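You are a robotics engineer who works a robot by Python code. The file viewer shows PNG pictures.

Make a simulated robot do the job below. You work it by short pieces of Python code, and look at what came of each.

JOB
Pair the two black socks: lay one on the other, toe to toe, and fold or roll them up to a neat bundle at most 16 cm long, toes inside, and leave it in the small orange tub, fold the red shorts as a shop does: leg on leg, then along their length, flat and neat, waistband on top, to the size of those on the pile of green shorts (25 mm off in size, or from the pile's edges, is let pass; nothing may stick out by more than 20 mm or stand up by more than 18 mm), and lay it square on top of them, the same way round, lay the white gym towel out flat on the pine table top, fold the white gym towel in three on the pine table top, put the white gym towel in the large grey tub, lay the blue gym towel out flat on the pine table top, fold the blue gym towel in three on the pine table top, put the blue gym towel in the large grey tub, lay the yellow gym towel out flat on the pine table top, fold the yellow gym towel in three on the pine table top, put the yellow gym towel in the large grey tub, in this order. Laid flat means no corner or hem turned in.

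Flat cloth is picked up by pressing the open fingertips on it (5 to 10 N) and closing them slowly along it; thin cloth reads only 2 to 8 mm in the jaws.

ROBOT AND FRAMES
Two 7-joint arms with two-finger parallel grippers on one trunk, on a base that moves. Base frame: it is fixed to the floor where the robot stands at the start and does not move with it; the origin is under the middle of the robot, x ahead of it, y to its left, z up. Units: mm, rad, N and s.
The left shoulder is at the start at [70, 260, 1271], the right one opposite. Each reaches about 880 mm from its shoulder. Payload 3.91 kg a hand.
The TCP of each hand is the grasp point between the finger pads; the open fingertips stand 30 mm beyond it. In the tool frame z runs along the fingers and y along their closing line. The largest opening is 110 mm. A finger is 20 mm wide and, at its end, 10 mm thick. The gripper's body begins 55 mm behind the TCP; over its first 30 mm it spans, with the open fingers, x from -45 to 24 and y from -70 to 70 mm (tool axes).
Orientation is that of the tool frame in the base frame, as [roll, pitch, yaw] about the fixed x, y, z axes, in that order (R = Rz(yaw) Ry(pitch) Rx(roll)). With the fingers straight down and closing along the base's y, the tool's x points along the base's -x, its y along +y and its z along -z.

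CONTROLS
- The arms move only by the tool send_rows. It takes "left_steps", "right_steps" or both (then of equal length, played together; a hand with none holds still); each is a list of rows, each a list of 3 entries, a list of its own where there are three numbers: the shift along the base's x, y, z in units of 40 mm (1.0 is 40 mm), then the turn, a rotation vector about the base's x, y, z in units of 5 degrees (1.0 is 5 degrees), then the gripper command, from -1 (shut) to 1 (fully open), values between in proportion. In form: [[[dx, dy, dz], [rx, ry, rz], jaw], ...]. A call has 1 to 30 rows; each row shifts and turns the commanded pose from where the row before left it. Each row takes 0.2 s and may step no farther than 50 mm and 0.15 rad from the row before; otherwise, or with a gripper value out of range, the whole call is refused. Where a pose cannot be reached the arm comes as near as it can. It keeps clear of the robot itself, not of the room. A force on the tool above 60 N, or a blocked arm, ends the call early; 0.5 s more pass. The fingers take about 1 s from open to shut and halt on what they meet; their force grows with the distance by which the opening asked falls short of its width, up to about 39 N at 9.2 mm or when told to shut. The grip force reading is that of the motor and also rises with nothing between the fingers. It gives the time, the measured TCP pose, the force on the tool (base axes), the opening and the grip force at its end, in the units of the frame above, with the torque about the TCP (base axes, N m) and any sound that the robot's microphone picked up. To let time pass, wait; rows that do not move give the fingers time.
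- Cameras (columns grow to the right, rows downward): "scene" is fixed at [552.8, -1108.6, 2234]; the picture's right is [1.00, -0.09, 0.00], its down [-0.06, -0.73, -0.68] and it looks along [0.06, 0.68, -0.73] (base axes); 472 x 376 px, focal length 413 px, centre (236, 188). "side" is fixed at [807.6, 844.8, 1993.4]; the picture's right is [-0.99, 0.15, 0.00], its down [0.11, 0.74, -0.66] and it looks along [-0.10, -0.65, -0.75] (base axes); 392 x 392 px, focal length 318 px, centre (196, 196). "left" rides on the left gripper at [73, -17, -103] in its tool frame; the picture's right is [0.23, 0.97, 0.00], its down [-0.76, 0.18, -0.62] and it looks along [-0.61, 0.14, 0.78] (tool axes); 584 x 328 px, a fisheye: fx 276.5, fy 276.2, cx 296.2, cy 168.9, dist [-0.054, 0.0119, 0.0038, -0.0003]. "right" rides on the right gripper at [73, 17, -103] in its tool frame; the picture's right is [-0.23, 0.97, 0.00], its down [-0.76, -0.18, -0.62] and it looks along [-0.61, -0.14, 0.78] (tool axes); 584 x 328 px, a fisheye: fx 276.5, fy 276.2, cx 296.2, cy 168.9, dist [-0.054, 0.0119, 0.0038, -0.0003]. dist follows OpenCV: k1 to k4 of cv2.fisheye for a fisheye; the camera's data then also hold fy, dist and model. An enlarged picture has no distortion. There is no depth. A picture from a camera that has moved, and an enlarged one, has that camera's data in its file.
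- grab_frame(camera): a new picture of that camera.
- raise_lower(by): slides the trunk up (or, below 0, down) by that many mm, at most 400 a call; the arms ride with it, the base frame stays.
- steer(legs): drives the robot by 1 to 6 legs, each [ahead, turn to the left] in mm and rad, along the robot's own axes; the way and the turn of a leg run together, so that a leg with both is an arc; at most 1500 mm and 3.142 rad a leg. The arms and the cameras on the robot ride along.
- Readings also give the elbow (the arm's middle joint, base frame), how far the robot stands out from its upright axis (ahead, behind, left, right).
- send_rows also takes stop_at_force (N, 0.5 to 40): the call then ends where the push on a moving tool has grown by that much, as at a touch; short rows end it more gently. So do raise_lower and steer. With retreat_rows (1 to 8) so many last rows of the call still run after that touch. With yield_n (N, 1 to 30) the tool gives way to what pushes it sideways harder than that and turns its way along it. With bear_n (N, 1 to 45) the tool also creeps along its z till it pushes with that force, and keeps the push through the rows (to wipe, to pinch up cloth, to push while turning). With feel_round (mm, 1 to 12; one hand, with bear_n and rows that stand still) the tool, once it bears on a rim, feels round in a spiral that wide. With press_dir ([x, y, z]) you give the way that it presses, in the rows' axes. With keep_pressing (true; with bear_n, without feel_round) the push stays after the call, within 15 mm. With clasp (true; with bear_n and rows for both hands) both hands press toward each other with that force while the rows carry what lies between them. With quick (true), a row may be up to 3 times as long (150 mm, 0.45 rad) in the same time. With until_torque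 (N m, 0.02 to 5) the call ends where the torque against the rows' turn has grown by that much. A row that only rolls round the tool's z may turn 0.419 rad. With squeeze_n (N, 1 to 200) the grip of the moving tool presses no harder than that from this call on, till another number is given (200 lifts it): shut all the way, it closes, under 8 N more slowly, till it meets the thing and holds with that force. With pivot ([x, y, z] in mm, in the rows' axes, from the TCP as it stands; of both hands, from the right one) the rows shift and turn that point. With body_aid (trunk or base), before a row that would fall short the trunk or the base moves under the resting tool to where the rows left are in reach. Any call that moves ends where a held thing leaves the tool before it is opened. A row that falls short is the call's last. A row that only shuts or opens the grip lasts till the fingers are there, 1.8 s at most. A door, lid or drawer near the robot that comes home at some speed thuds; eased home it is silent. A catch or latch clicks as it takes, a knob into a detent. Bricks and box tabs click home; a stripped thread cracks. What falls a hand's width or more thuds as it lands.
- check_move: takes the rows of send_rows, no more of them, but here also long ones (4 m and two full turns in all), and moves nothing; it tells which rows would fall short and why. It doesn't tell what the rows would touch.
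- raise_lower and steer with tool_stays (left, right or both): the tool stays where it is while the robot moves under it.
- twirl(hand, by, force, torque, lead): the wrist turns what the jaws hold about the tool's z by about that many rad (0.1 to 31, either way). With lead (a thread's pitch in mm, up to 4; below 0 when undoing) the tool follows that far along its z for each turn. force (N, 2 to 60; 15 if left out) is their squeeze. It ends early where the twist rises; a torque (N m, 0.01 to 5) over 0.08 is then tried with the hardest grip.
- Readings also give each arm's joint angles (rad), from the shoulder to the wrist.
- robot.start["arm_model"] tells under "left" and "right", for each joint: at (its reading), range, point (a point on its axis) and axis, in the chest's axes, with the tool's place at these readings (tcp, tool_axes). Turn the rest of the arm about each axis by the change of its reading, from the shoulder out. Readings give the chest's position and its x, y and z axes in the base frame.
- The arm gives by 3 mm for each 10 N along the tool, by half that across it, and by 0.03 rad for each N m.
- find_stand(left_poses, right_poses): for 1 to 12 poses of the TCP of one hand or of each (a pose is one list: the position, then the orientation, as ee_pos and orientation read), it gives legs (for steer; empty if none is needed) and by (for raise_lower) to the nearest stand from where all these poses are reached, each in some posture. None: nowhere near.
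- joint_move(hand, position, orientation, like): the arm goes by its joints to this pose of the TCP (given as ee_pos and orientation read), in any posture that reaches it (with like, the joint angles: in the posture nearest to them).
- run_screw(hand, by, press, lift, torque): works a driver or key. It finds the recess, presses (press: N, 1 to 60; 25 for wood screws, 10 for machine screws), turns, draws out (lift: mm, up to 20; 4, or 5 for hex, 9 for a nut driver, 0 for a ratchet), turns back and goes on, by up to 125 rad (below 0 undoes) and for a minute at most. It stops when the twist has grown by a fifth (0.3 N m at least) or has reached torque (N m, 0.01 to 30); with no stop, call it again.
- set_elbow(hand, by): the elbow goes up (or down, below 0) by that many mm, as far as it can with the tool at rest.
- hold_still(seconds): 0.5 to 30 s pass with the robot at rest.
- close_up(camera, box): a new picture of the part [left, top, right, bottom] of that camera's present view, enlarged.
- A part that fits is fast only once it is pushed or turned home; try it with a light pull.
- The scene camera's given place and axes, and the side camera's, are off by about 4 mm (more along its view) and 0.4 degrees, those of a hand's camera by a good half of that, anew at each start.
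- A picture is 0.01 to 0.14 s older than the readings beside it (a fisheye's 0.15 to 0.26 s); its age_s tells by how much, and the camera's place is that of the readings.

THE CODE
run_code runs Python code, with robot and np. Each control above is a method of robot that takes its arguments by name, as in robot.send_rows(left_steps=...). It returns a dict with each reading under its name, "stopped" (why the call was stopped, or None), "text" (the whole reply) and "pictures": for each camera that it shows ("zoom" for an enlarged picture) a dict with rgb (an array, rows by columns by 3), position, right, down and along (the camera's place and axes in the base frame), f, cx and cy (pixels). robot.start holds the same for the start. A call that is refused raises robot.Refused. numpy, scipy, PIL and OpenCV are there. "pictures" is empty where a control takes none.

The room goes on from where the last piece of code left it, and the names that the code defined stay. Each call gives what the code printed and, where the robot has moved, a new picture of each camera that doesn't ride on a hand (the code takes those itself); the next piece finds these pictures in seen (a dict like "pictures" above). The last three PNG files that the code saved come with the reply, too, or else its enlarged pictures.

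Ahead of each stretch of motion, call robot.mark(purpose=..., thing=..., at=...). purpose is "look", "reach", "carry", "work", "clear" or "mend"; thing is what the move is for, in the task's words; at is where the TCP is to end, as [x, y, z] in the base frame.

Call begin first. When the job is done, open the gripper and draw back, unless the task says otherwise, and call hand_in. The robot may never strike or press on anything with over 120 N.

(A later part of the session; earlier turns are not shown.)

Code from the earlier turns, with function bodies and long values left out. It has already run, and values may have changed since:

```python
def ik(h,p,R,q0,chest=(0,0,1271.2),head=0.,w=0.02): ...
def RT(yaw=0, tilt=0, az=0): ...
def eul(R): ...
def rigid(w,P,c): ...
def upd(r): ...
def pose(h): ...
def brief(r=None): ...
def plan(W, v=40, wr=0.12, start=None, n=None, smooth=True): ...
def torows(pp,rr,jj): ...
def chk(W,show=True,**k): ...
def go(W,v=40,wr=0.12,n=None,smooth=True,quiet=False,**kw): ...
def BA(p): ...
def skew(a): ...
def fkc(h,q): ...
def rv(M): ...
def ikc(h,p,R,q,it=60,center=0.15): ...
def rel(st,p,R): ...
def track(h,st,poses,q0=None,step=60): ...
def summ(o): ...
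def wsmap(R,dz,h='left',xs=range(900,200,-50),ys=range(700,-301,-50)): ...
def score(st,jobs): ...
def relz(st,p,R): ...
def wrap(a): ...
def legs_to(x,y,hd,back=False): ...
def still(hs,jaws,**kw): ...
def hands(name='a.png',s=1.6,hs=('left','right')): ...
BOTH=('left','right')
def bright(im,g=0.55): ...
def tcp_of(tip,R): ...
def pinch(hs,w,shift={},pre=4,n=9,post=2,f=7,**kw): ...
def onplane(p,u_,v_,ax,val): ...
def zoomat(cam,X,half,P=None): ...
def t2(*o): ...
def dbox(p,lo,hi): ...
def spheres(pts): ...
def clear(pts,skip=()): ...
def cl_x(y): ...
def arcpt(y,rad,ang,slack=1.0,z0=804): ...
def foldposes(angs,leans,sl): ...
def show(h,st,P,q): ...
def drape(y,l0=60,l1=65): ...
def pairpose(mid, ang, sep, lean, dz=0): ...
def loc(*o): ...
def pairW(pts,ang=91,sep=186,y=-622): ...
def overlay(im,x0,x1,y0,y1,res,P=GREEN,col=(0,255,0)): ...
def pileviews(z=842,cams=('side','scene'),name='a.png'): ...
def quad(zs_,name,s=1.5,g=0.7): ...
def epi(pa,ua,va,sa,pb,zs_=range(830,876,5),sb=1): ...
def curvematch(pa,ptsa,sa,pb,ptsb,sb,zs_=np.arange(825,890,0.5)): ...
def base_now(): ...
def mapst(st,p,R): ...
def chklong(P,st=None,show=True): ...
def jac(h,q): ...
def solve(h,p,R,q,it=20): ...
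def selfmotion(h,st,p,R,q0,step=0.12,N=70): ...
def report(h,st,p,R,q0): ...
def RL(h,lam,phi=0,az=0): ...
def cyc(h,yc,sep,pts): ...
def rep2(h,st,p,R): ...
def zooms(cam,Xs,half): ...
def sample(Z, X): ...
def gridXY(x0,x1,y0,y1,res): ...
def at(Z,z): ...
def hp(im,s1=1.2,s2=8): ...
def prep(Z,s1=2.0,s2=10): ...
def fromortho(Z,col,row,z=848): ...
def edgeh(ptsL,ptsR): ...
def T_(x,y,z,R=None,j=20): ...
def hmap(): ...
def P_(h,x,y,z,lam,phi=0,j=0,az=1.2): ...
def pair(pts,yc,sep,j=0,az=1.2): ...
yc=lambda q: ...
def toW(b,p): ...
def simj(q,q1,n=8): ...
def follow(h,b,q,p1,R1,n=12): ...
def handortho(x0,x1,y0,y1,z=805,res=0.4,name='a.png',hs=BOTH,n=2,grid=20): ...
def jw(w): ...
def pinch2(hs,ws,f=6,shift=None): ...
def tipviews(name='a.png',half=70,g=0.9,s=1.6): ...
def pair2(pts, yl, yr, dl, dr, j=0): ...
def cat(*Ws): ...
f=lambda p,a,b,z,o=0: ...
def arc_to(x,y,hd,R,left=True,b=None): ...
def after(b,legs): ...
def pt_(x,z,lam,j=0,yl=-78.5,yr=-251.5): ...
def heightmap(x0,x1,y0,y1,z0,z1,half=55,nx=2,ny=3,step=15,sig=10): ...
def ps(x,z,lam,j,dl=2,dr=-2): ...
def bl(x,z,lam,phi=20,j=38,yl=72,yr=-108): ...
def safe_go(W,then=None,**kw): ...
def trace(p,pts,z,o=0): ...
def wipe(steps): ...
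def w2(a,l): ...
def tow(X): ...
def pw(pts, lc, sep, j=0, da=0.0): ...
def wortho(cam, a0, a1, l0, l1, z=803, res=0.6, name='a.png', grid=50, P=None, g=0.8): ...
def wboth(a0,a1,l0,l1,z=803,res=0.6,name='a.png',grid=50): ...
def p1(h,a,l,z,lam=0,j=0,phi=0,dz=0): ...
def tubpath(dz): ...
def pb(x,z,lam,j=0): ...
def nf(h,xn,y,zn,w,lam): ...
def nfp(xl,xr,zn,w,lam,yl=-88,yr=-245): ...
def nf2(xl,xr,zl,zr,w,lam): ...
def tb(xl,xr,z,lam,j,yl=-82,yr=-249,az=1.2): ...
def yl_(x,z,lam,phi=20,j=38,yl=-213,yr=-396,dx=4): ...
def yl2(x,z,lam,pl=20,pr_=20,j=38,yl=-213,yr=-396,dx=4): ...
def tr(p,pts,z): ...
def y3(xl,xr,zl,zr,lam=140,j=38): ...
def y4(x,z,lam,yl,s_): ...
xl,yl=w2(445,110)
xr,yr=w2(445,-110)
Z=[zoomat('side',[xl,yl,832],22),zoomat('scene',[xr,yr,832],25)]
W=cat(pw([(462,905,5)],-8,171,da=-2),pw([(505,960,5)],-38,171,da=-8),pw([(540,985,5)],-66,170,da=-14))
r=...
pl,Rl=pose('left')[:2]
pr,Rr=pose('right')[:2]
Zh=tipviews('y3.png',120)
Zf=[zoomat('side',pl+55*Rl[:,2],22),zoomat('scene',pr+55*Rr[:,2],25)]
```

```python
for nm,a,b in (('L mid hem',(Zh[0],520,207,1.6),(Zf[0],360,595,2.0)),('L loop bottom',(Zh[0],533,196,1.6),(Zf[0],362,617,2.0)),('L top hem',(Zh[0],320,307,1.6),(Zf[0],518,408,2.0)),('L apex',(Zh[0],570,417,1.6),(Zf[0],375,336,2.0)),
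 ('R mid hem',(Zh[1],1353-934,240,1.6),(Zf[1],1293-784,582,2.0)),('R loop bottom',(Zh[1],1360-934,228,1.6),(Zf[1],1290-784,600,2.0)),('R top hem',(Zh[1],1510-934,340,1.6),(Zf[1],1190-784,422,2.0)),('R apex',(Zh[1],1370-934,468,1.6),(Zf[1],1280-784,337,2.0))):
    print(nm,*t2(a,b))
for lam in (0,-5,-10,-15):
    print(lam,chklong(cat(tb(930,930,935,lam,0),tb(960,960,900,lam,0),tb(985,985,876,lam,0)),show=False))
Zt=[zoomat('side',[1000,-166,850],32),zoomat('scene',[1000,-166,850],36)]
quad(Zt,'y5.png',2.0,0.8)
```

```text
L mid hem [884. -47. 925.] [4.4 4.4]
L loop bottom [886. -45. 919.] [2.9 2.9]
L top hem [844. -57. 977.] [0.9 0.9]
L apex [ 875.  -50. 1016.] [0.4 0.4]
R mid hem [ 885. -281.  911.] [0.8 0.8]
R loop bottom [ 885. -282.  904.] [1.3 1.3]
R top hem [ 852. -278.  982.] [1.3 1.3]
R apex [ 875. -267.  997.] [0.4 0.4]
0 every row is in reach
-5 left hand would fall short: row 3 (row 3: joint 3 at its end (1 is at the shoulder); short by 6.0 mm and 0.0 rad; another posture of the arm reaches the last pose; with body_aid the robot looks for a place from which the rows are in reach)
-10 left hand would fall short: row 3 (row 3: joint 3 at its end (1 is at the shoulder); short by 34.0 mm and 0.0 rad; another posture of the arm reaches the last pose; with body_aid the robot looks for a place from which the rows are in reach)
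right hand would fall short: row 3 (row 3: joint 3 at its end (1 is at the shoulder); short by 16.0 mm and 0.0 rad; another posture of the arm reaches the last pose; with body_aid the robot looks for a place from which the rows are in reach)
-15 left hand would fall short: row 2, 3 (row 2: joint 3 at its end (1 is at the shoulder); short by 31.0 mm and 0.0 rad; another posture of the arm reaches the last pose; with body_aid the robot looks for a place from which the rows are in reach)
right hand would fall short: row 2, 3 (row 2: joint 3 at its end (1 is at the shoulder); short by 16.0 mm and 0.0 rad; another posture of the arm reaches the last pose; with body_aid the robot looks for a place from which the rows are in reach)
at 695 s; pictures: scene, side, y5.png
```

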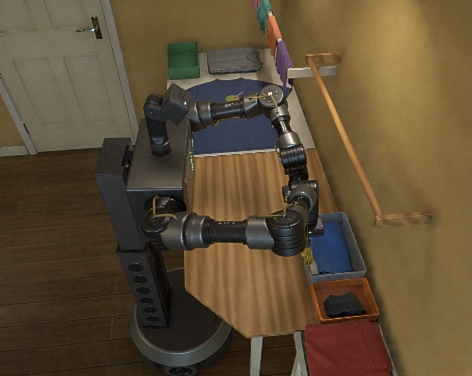

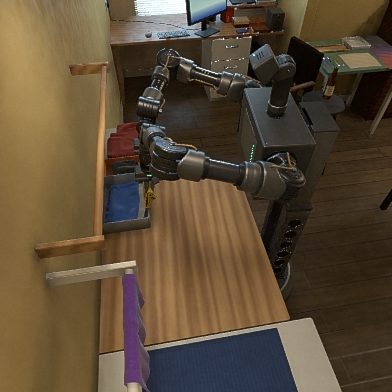

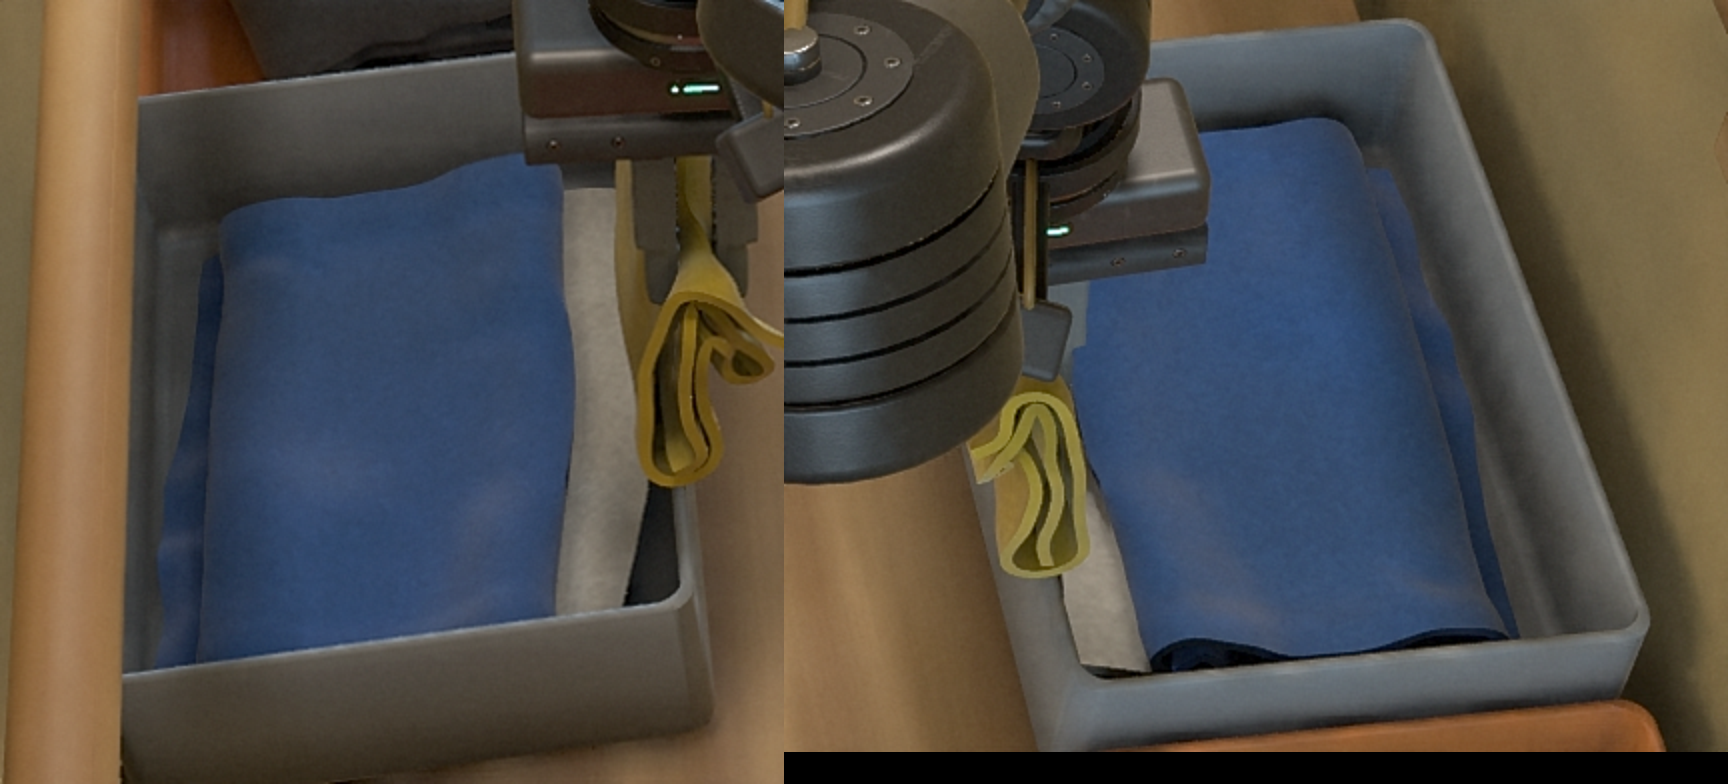

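```python
def ty(x,z,lam,j=0,d=1.5): return tb(x-d,x+d,z,lam,j,yl=-80.5,yr=-250.5)
W=cat(ty(905,976,0),ty(918,945,-5),ty(921,920,-6),ty(942,914,-6),ty(963,903,-4),ty(980,889,-1),ty(989,877,1))
print(chklong(W,show=False))
r=go(W,n=[2,2,2,2,2,2,2])
pl,Rl=pose('left')[:2]; pr,Rr=pose('right')[:2]
Zh=tipviews('y3.png',140)
Zf=[zoomat('side',[985,-70,865],24),zoomat('scene',[985,-265,865],27)]
print(quad(Zf,'y4.png',2.0,0.8))
```

```text
every row is in reach
t 698.1 stopped: None | base [337.0, -64.6, -0.069] chest z 1248.8
  left [987.2, -80.2, 906.3] [1.796e+02 1.000e-01 9.150e+01] F [-0.1, -1.5, 0.5] w 11.7 gf 30.5 elb [778.0, 45.0, 1234.0] q [ 1.59 -0.26 -2.32  0.64 -1.08  0.59  1.14]
  right [990.4, -250.2, 906.7] [-1.794e+02 -1.000e-01 -8.850e+01] F [-0.7, 1.6, 0.7] w 9.9 gf 34.8 elb [771.0, -336.0, 1247.0] q [ 1.61  0.01 -2.2   0.83 -1.1   0.43  0.82]
  >> left joints allow a turn about the tool's z of: [4.363, -2.269] | right joints allow a turn about the tool's z of: [2.618, -4.014] | stops so far: 2
  off: {'left': [0.2, 0.3, -0.7], 'right': [0.4, 0.3, -0.3]} 14 rows
[0, 784]
at 698 s; pictures: scene, side, y3.png, y4.png
```

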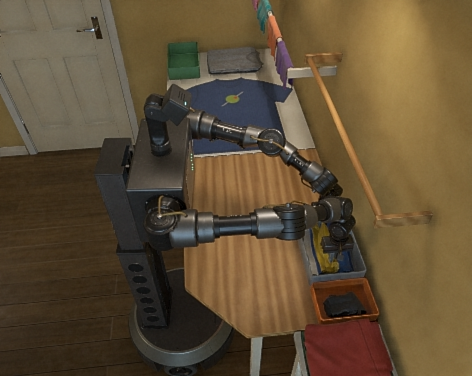

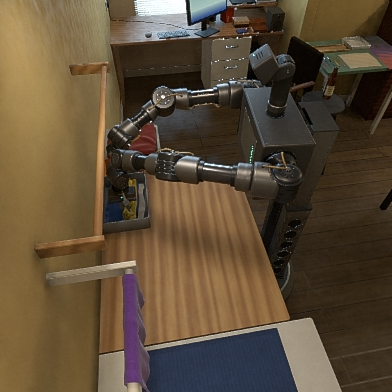

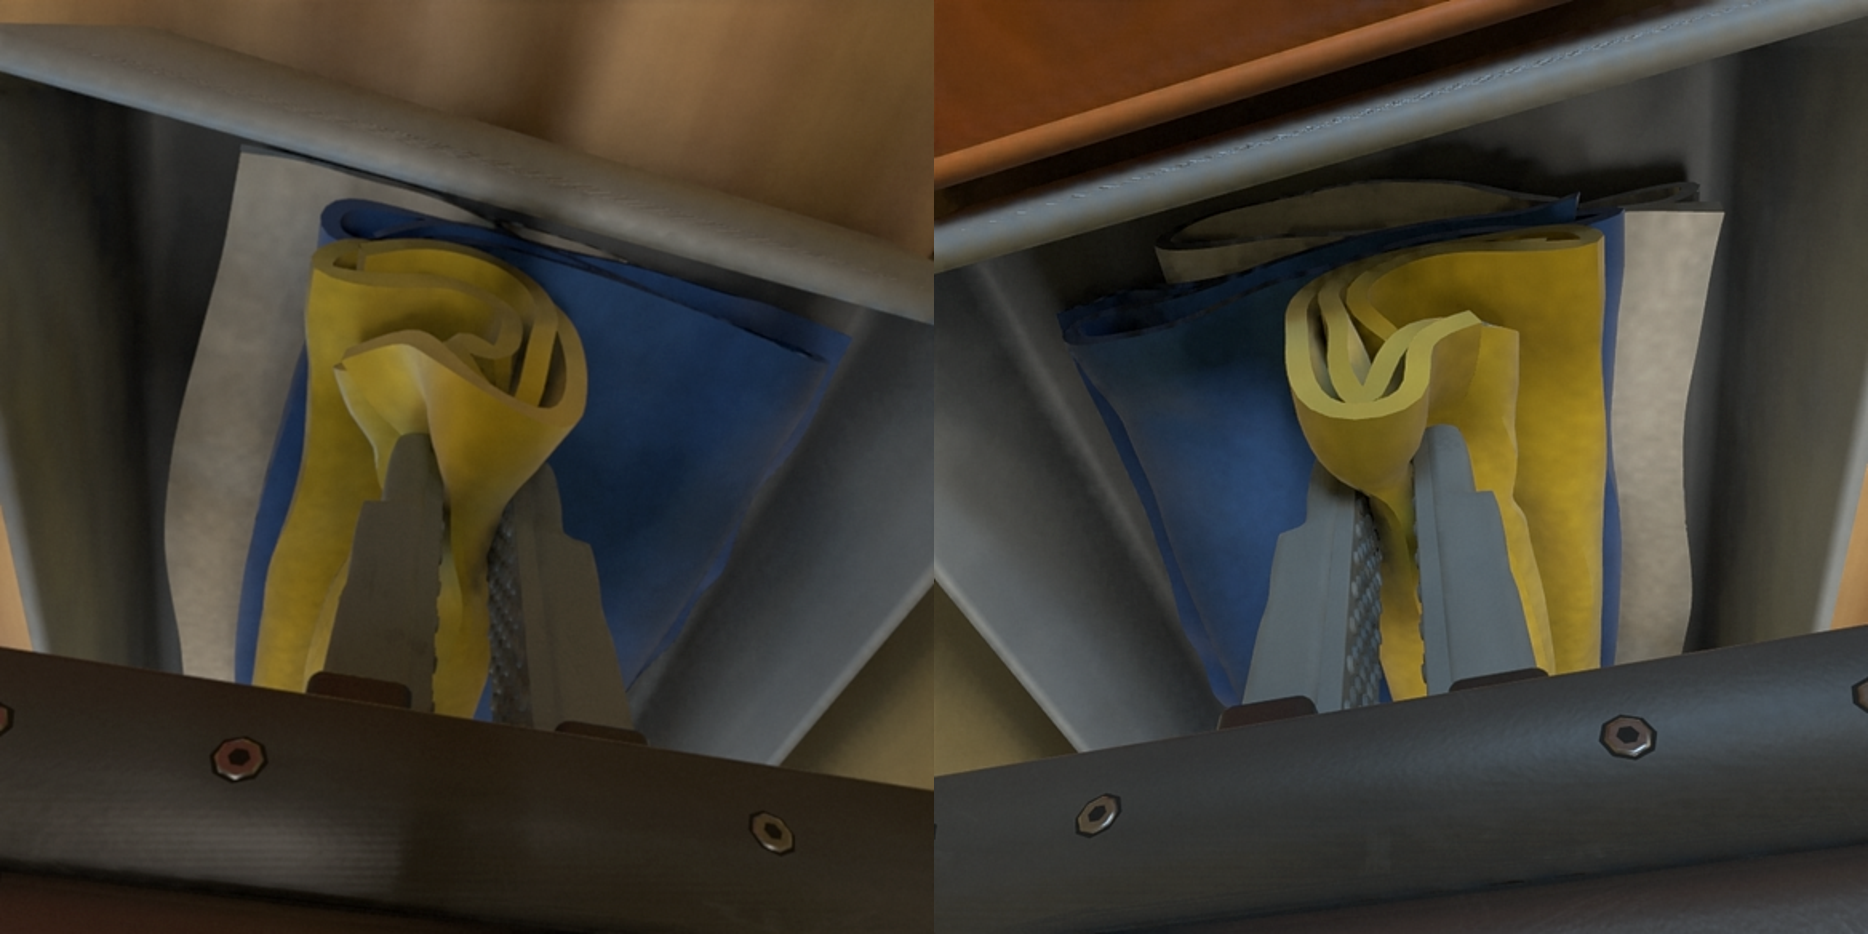

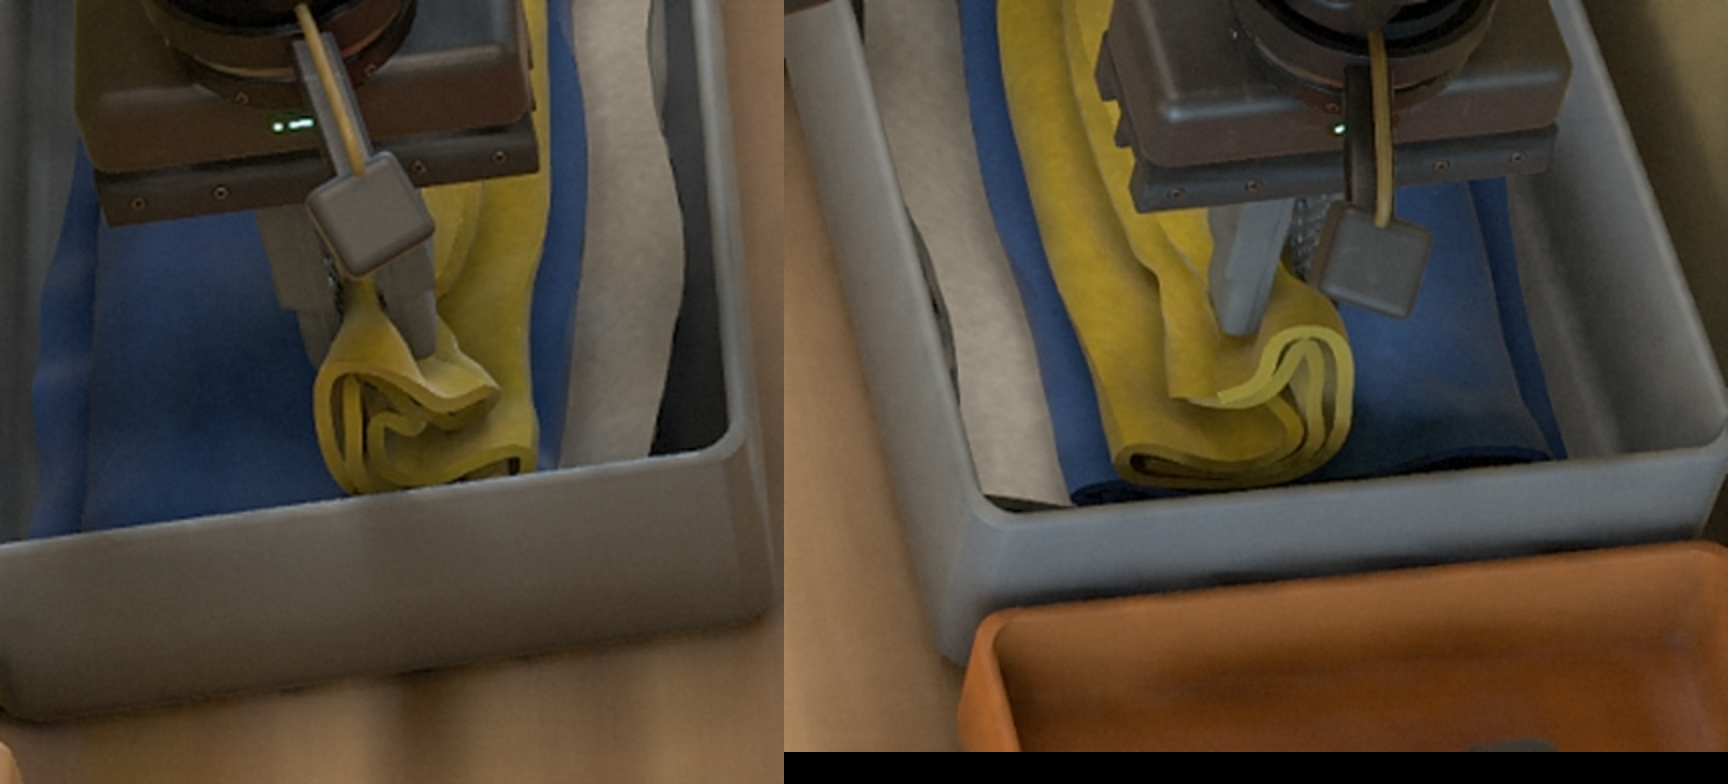

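```python
for nm,a,b in (('L near crease',(Zh[0],312,262,1.6),(Zf[0],535,455,2.0)),('L mid hem',(Zh[0],358,256,1.6),(Zf[0],503,468,2.0)),('L top hem',(Zh[0],337,368,1.6),(Zf[0],497,387,2.0)),('L apex',(Zh[0],550,420,1.6),(Zf[0],345,362,2.0)),
 ('R near crease',(Zh[1],1604-934,238,1.6),(Zf[1],1116-784,460,2.0)),('R top hem',(Zh[1],1480-934,322,1.6),(Zf[1],1218-784,392,2.0)),('R crease1',(Zh[1],1518-934,332,1.6),(Zf[1],1170-784,397,2.0)),('R apex',(Zh[1],1365-934,418,1.6),(Zf[1],1305-784,326,2.0)),('R blue near',(Zh[1],1622-934,212,1.6),(Zf[1],1072-784,492,2.0))):
    print(nm,*t2(a,b))
print(onplane(Zf[0],535/2,455/2,1,-45),onplane(Zf[1],(1116-784)/2,460/2,1,-288))
```

```text
L near crease [947. -51. 855.] [0.9 0.9]
L mid hem [956. -48. 855.] [0.7 0.7]
L top hem [956. -68. 865.] [0.6 0.6]
L apex [992. -51. 904.] [1.2 1.2]
R near crease [ 942. -285.  860.] [0.6 0.6]
R top hem [ 968. -280.  882.] [0.4 0.4]
R crease1 [ 960. -270.  865.] [0.6 0.6]
R apex [ 990. -276.  905.] [0.8 0.8]
R blue near [ 933. -283.  842.] [0.4 0.4]
[946.89592351 -45.         861.92782593] [ 940.51928878 -288.          864.81795645]
at 698 s; pictures: none, as the robot has not moved
```

```python
W=cat(ty(997,872,2,0),ty(1003,873,3,24),ty(1012,880,7,46),ty(1003,901,15,58),ty(985,910,22,62))
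print(chklong(W,show=False))
r=go(W,n=[2,2,2,2,1],squeeze_n=200)
Zh=tipviews('y3.png',150)
Zf=[zoomat('side',[995,-70,865],24),zoomat('scene',[995,-265,865],27)]
print(quad(Zf,'y4.png',2.0,0.8))
```

```text
every row is in reach
t 701.4 stopped: None | base [337.0, -64.6, -0.069] chest z 1249.3
  left [972.2, -82.1, 937.8] [ 1.575e+02 -1.000e-01  9.120e+01] F [0.6, 0.6, 0.3] w 62.1 gf 0.2 elb [797.0, 112.0, 1287.0] q [ 1.71 -0.06 -2.11  1.3  -1.04 -0.12  1.49]
  right [974.7, -251.9, 937.3] [-157.7    0.2  -89. ] F [-0.6, 0.5, 0.4] w 61.9 gf 0.0 elb [756.0, -430.0, 1286.0] q [ 1.71  0.27 -2.09  1.48 -0.94 -0.18  1.14]
  >> left joints allow a turn about the tool's z of: [4.712, -1.745] | right joints allow a turn about the tool's z of: [2.094, -4.363] | stops so far: 2
  off: {'left': [-0.1, -1.4, -0.0], 'right': [-0.6, -1.2, -0.5]} 9 rows
[0, 784]
at 701 s; pictures: scene, side, y3.png, y4.png
```

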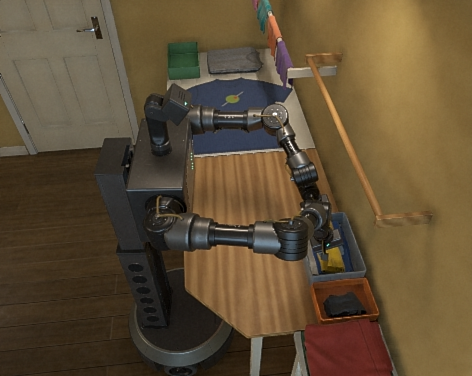

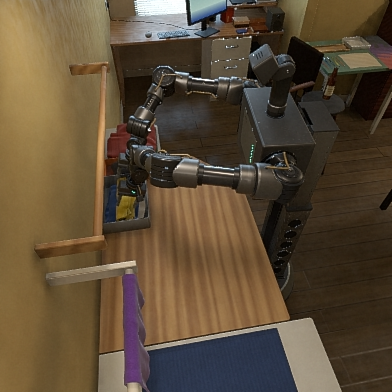

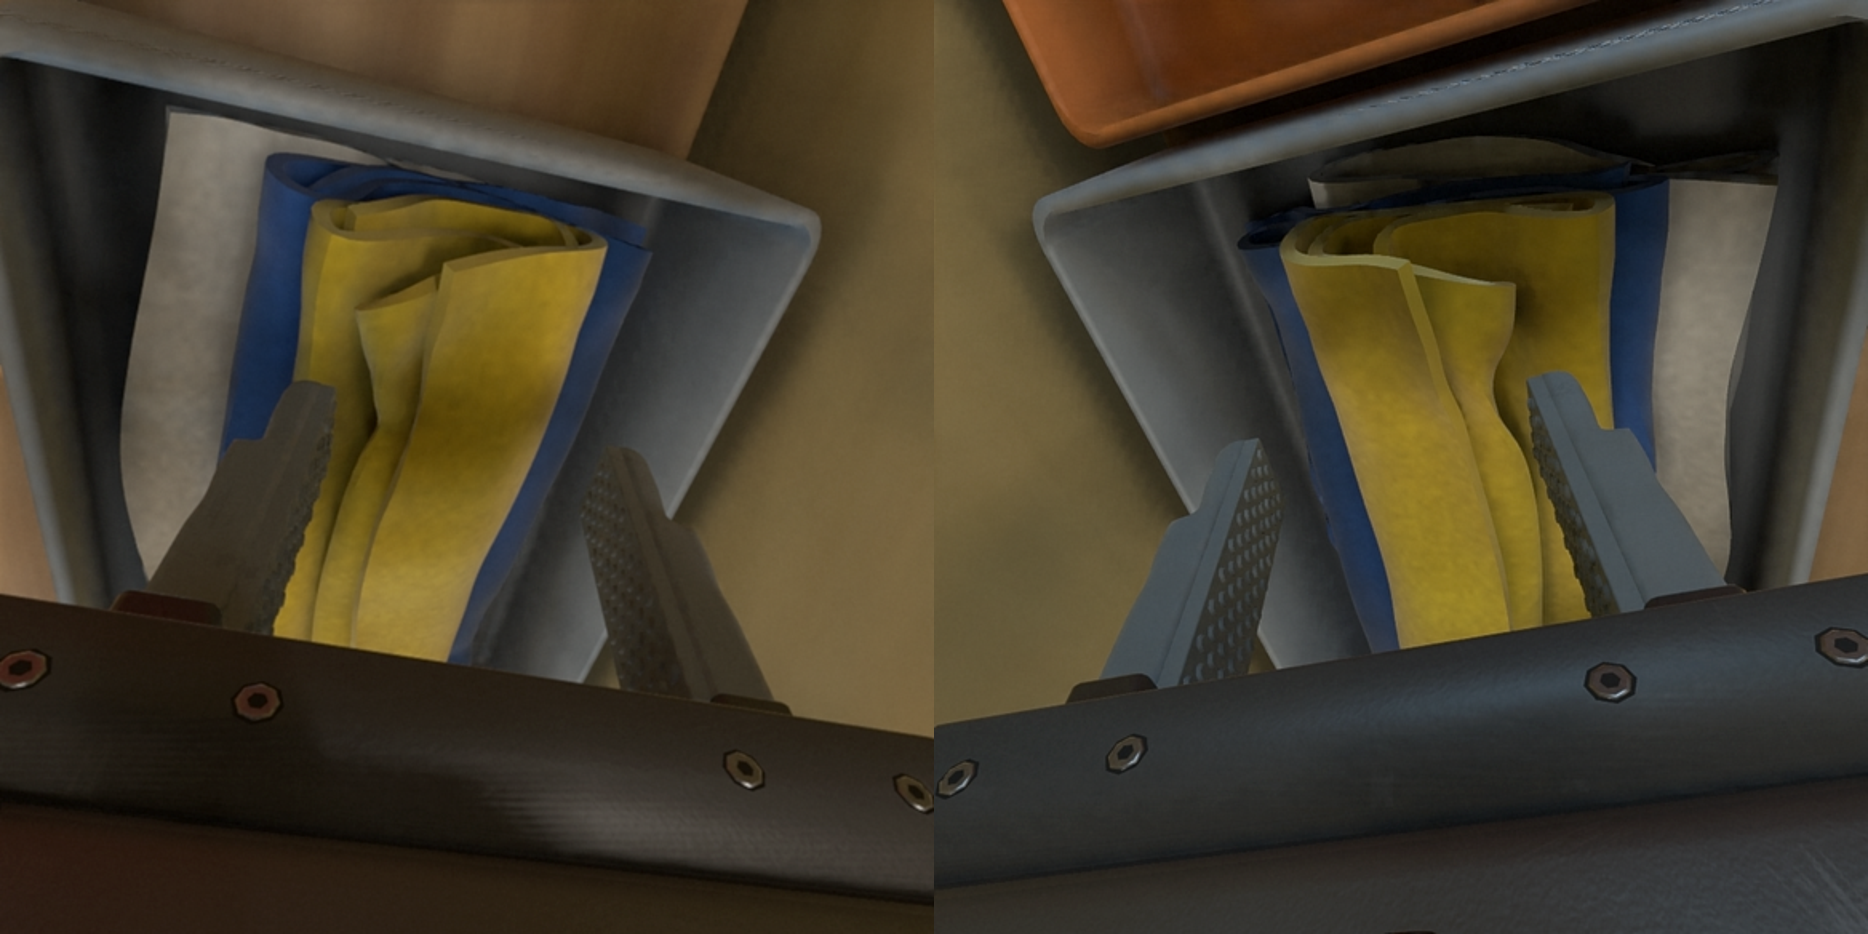

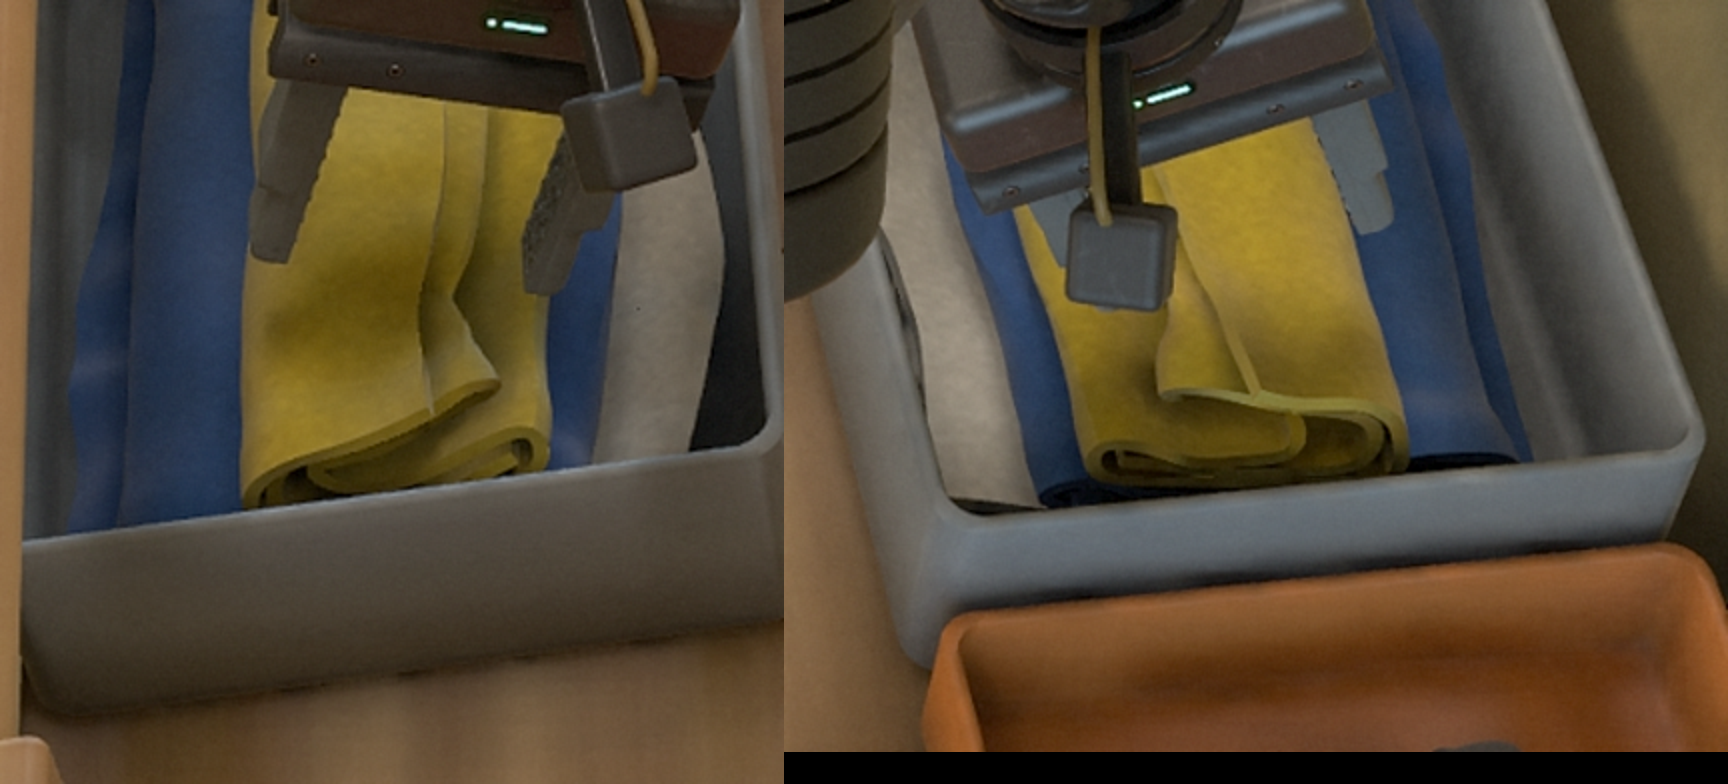

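```python
for nm,a,b in (('L near crease',(Zh[0],313,208,1.6),(Zf[0],548,443,2.0)),('L crease1 corner',(Zh[0],358,310,1.6),(Zf[0],498,382,2.0)),('L notch',(Zh[0],378,428,1.6),(Zf[0],455,300,2.0)),('L top hem',(Zh[0],445,265,1.6),(Zf[0],432,412,2.0)),('L fold',(Zh[0],606,243,1.6),(Zf[0],243,490,2.0)),
 ('R near crease',(Zh[1],1614-934,200,1.6),(Zf[1],1086-784,455,2.0)),('R crease1 corner',(Zh[1],1514-934,285,1.6),(Zf[1],1162-784,394,2.0)),('R top hem',(Zh[1],1408-934,261,1.6),(Zf[1],1258-784,394,2.0)),('R fold',(Zh[1],1281-934,250,1.6),(Zf[1],1407-784,432,2.0)),('R inner fold',(Zh[1],1376-934,240,1.6),(Zf[1],1305-784,432,2.0))):
    print(nm,*t2(a,b))
for z in (858,866,874):
    print(z,'R notch',onplane(Zh[1],(1495-934)/1.6,385/1.6,2,z).round(0),'R bulge',onplane(Zh[1],(1538-934)/1.6,520/1.6,2,z).round(0),'L bulge',onplane(Zh[0],335/1.6,540/1.6,2,z).round(0), 'side',onplane(Zf[0],484/2,200/2,2,z).round(0))
handortho(915,1105,{'left':-170,'right':-310},{'left':-25,'right':-165},z=866,res=0.25,name='y5.png')
```

```text
L near crease [953. -47. 864.] [0.3 0.3]
L crease1 corner [966. -69. 866.] [0. 0.]
L notch [ 980. -107.  858.] [1.2 1.2]
L top hem [982. -51. 878.] [0.1 0.1]
L fold [1035.  -42.  865.] [0. 0.]
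R near crease [ 942. -286.  866.] [0.2 0.2]
R crease1 corner [ 966. -271.  869.] [0.6 0.6]
R top hem [ 986. -284.  885.] [1.2 1.2]
R fold [1032. -285.  864.] [0.3 0.3]
R inner fold [1003. -284.  864.] [0.9 0.9]
858 R notch [ 977. -238.  858.] R bulge [ 968. -186.  858.] L bulge [ 972. -154.  858.] side [ 970. -142.  858.]
866 R notch [ 974. -242.  866.] R bulge [ 966. -193.  866.] L bulge [ 970. -147.  866.] side [ 969. -135.  866.]
874 R notch [ 972. -246.  874.] R bulge [ 963. -199.  874.] L bulge [ 967. -140.  874.] side [ 968. -128.  874.]
at 701 s; pictures: y5.png
```

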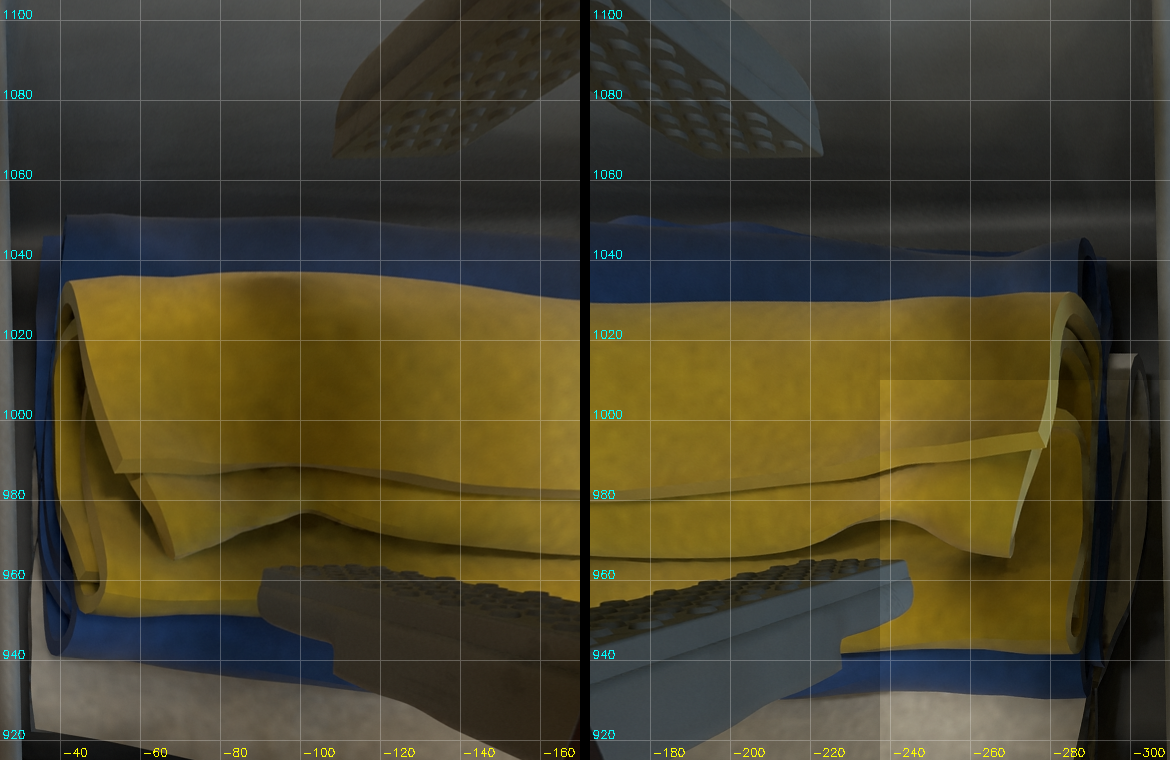

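```python
robot.mark(purpose='work',thing='yellow gym towel',at=[1061.,-166.,890.])
def ny(xl,xr,z,w,lam): return nfp(xl,xr,z,w,lam,yl=-95,yr=-242)
W=cat(ny(963,964,878,62,24),ny(967,968,864,62,25),ny(982,983,861,62,28),ny(1014,1016,864,56,36),ny(1048,1051,864,42,40))
W2=cat(ny(1071,1074,861,20,40),ny(1067,1070,884,22,38),ny(1035,1038,915,50,28))
print(chklong(cat(W,W2),show=False))
r=go(W,n=[2,2,2,4,4],smooth=False)
Zh=tipviews('y3.png',150)
Zf=[zoomat('side',[1020,-70,865],24),zoomat('scene',[1020,-265,865],27)]
print(quad(Zf,'y4.png',2.0,0.8))
```

```text
every row is in reach
t 705.2 stopped: None | base [337.0, -64.6, -0.069] chest z 1248.1
  left [1045.3, -94.8, 901.1] [139.8  -0.2  91.1] F [0.2, 1.1, 0.7] w 42.1 gf 0.0 elb [792.0, 88.0, 1225.0] q [ 1.56 -0.13 -2.16  1.05 -0.88 -0.42  1.33]
  right [1048.6, -241.7, 901.2] [-1.401e+02 -1.000e-01 -8.870e+01] F [-0.7, 0.3, 0.7] w 42.1 gf 0.0 elb [763.0, -409.0, 1236.0] q [ 1.58  0.21 -2.15  1.29 -0.64 -0.44  0.99]
  >> left joints allow a turn about the tool's z of: [4.538, -4.538] | right joints allow a turn about the tool's z of: [5.061, -4.189] | stops so far: 2
  off: {'left': [0.5, 0.6, 0.6], 'right': [0.8, 0.7, 0.7]} 14 rows
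[0, 784]
at 705 s; pictures: scene, side, y3.png, y4.png
```

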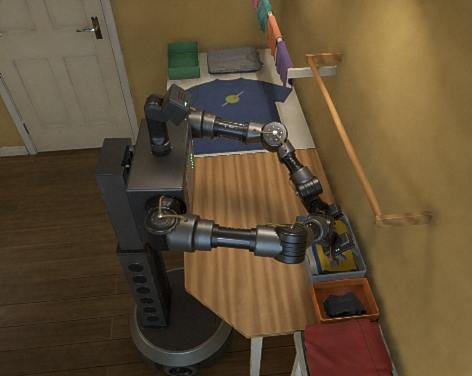

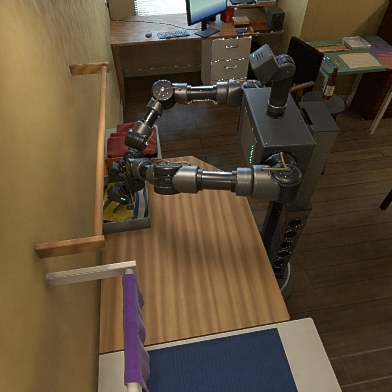

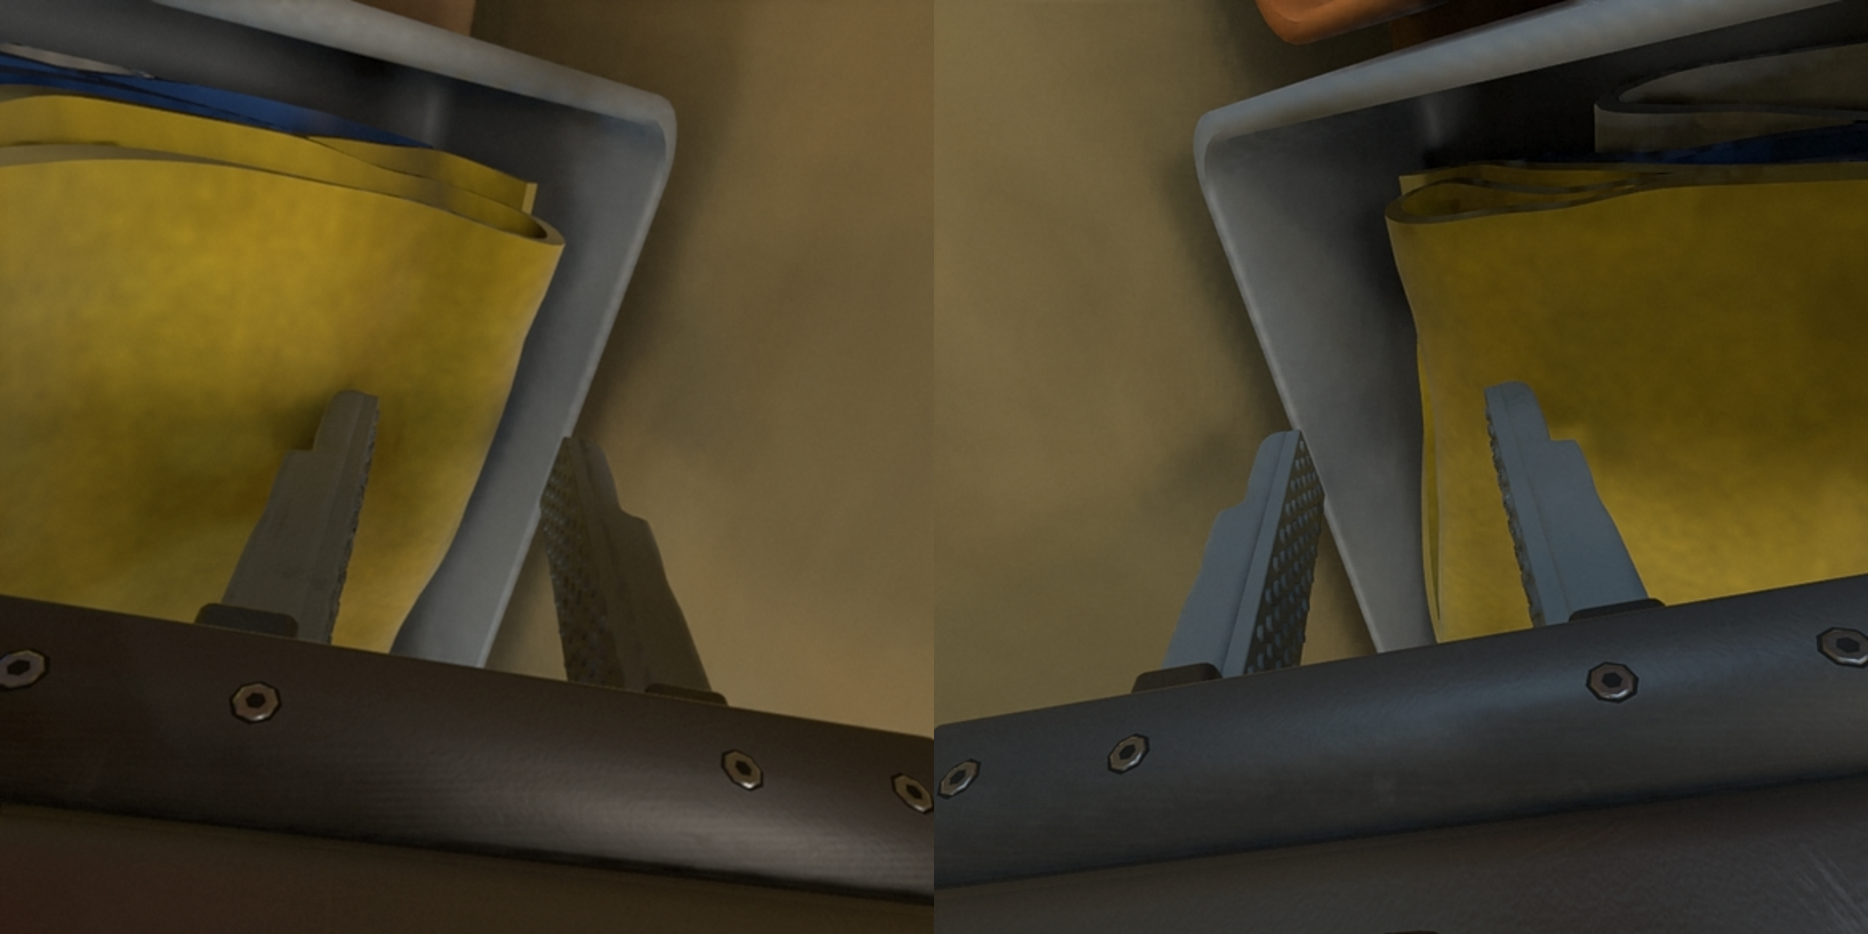

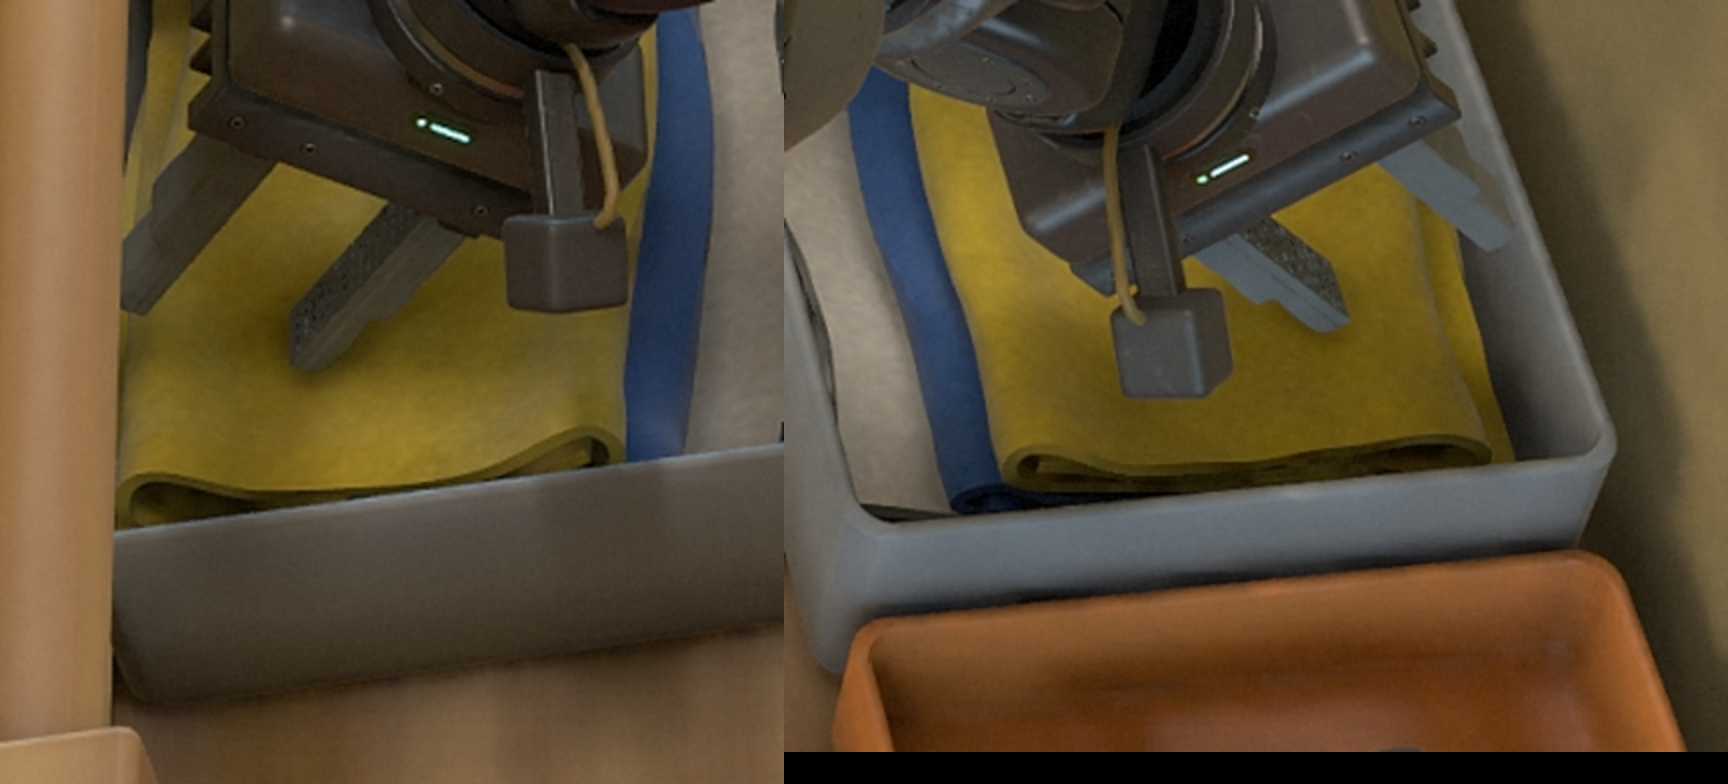

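```python
robot.mark(purpose='clear',thing='yellow gym towel',at=[730.,-150.,1060.])
def t3(x,z,lam,j,yl,yr): return tb(x,x,z,lam,j,yl=yl,yr=yr)
W1=cat(t3(1050,908,37,50,-94,-243),t3(985,985,26,80,-80,-250))
W2=cat(t3(860,1025,15,110,-40,-250),t3(740,1035,8,110,30,-230))
print(chklong(cat(W1,W2),show=False))
r=go(cat(W1,W2),n=[2,3,4,4])
Zt=[zoomat('side',[1000,-166,850],30),zoomat('scene',[1000,-166,850],34)]
quad(Zt,'y5.png',2.0,0.8)
```

```text
every row is in reach
t 708.9 stopped: None | base [337.0, -64.6, -0.069] chest z 1248.8
  left [735.0, 29.8, 1064.9] [1.719e+02 1.000e-01 9.100e+01] F [0.1, 0.0, 0.3] w 110.0 gf 0.1 elb [759.0, 236.0, 1424.0] q [ 2.09  0.26 -1.88  2.38 -1.18  0.11  2.16]
  right [735.5, -229.2, 1064.2] [-1.718e+02 -1.000e-01 -8.900e+01] F [-0.4, 0.5, 0.3] w 110.0 gf 0.2 elb [715.0, -450.0, 1409.0] q [ 2.05  0.34 -1.86  2.34 -1.22  0.1   1.9 ]
  >> left joints allow a turn about the tool's z of: [5.061, -0.698] | right joints allow a turn about the tool's z of: [1.047, -4.887] | stops so far: 2
  off: {'left': [-0.8, -0.1, 0.2], 'right': [-0.3, 0.9, -0.5]} 13 rows
at 709 s; pictures: scene, side, y5.png
```

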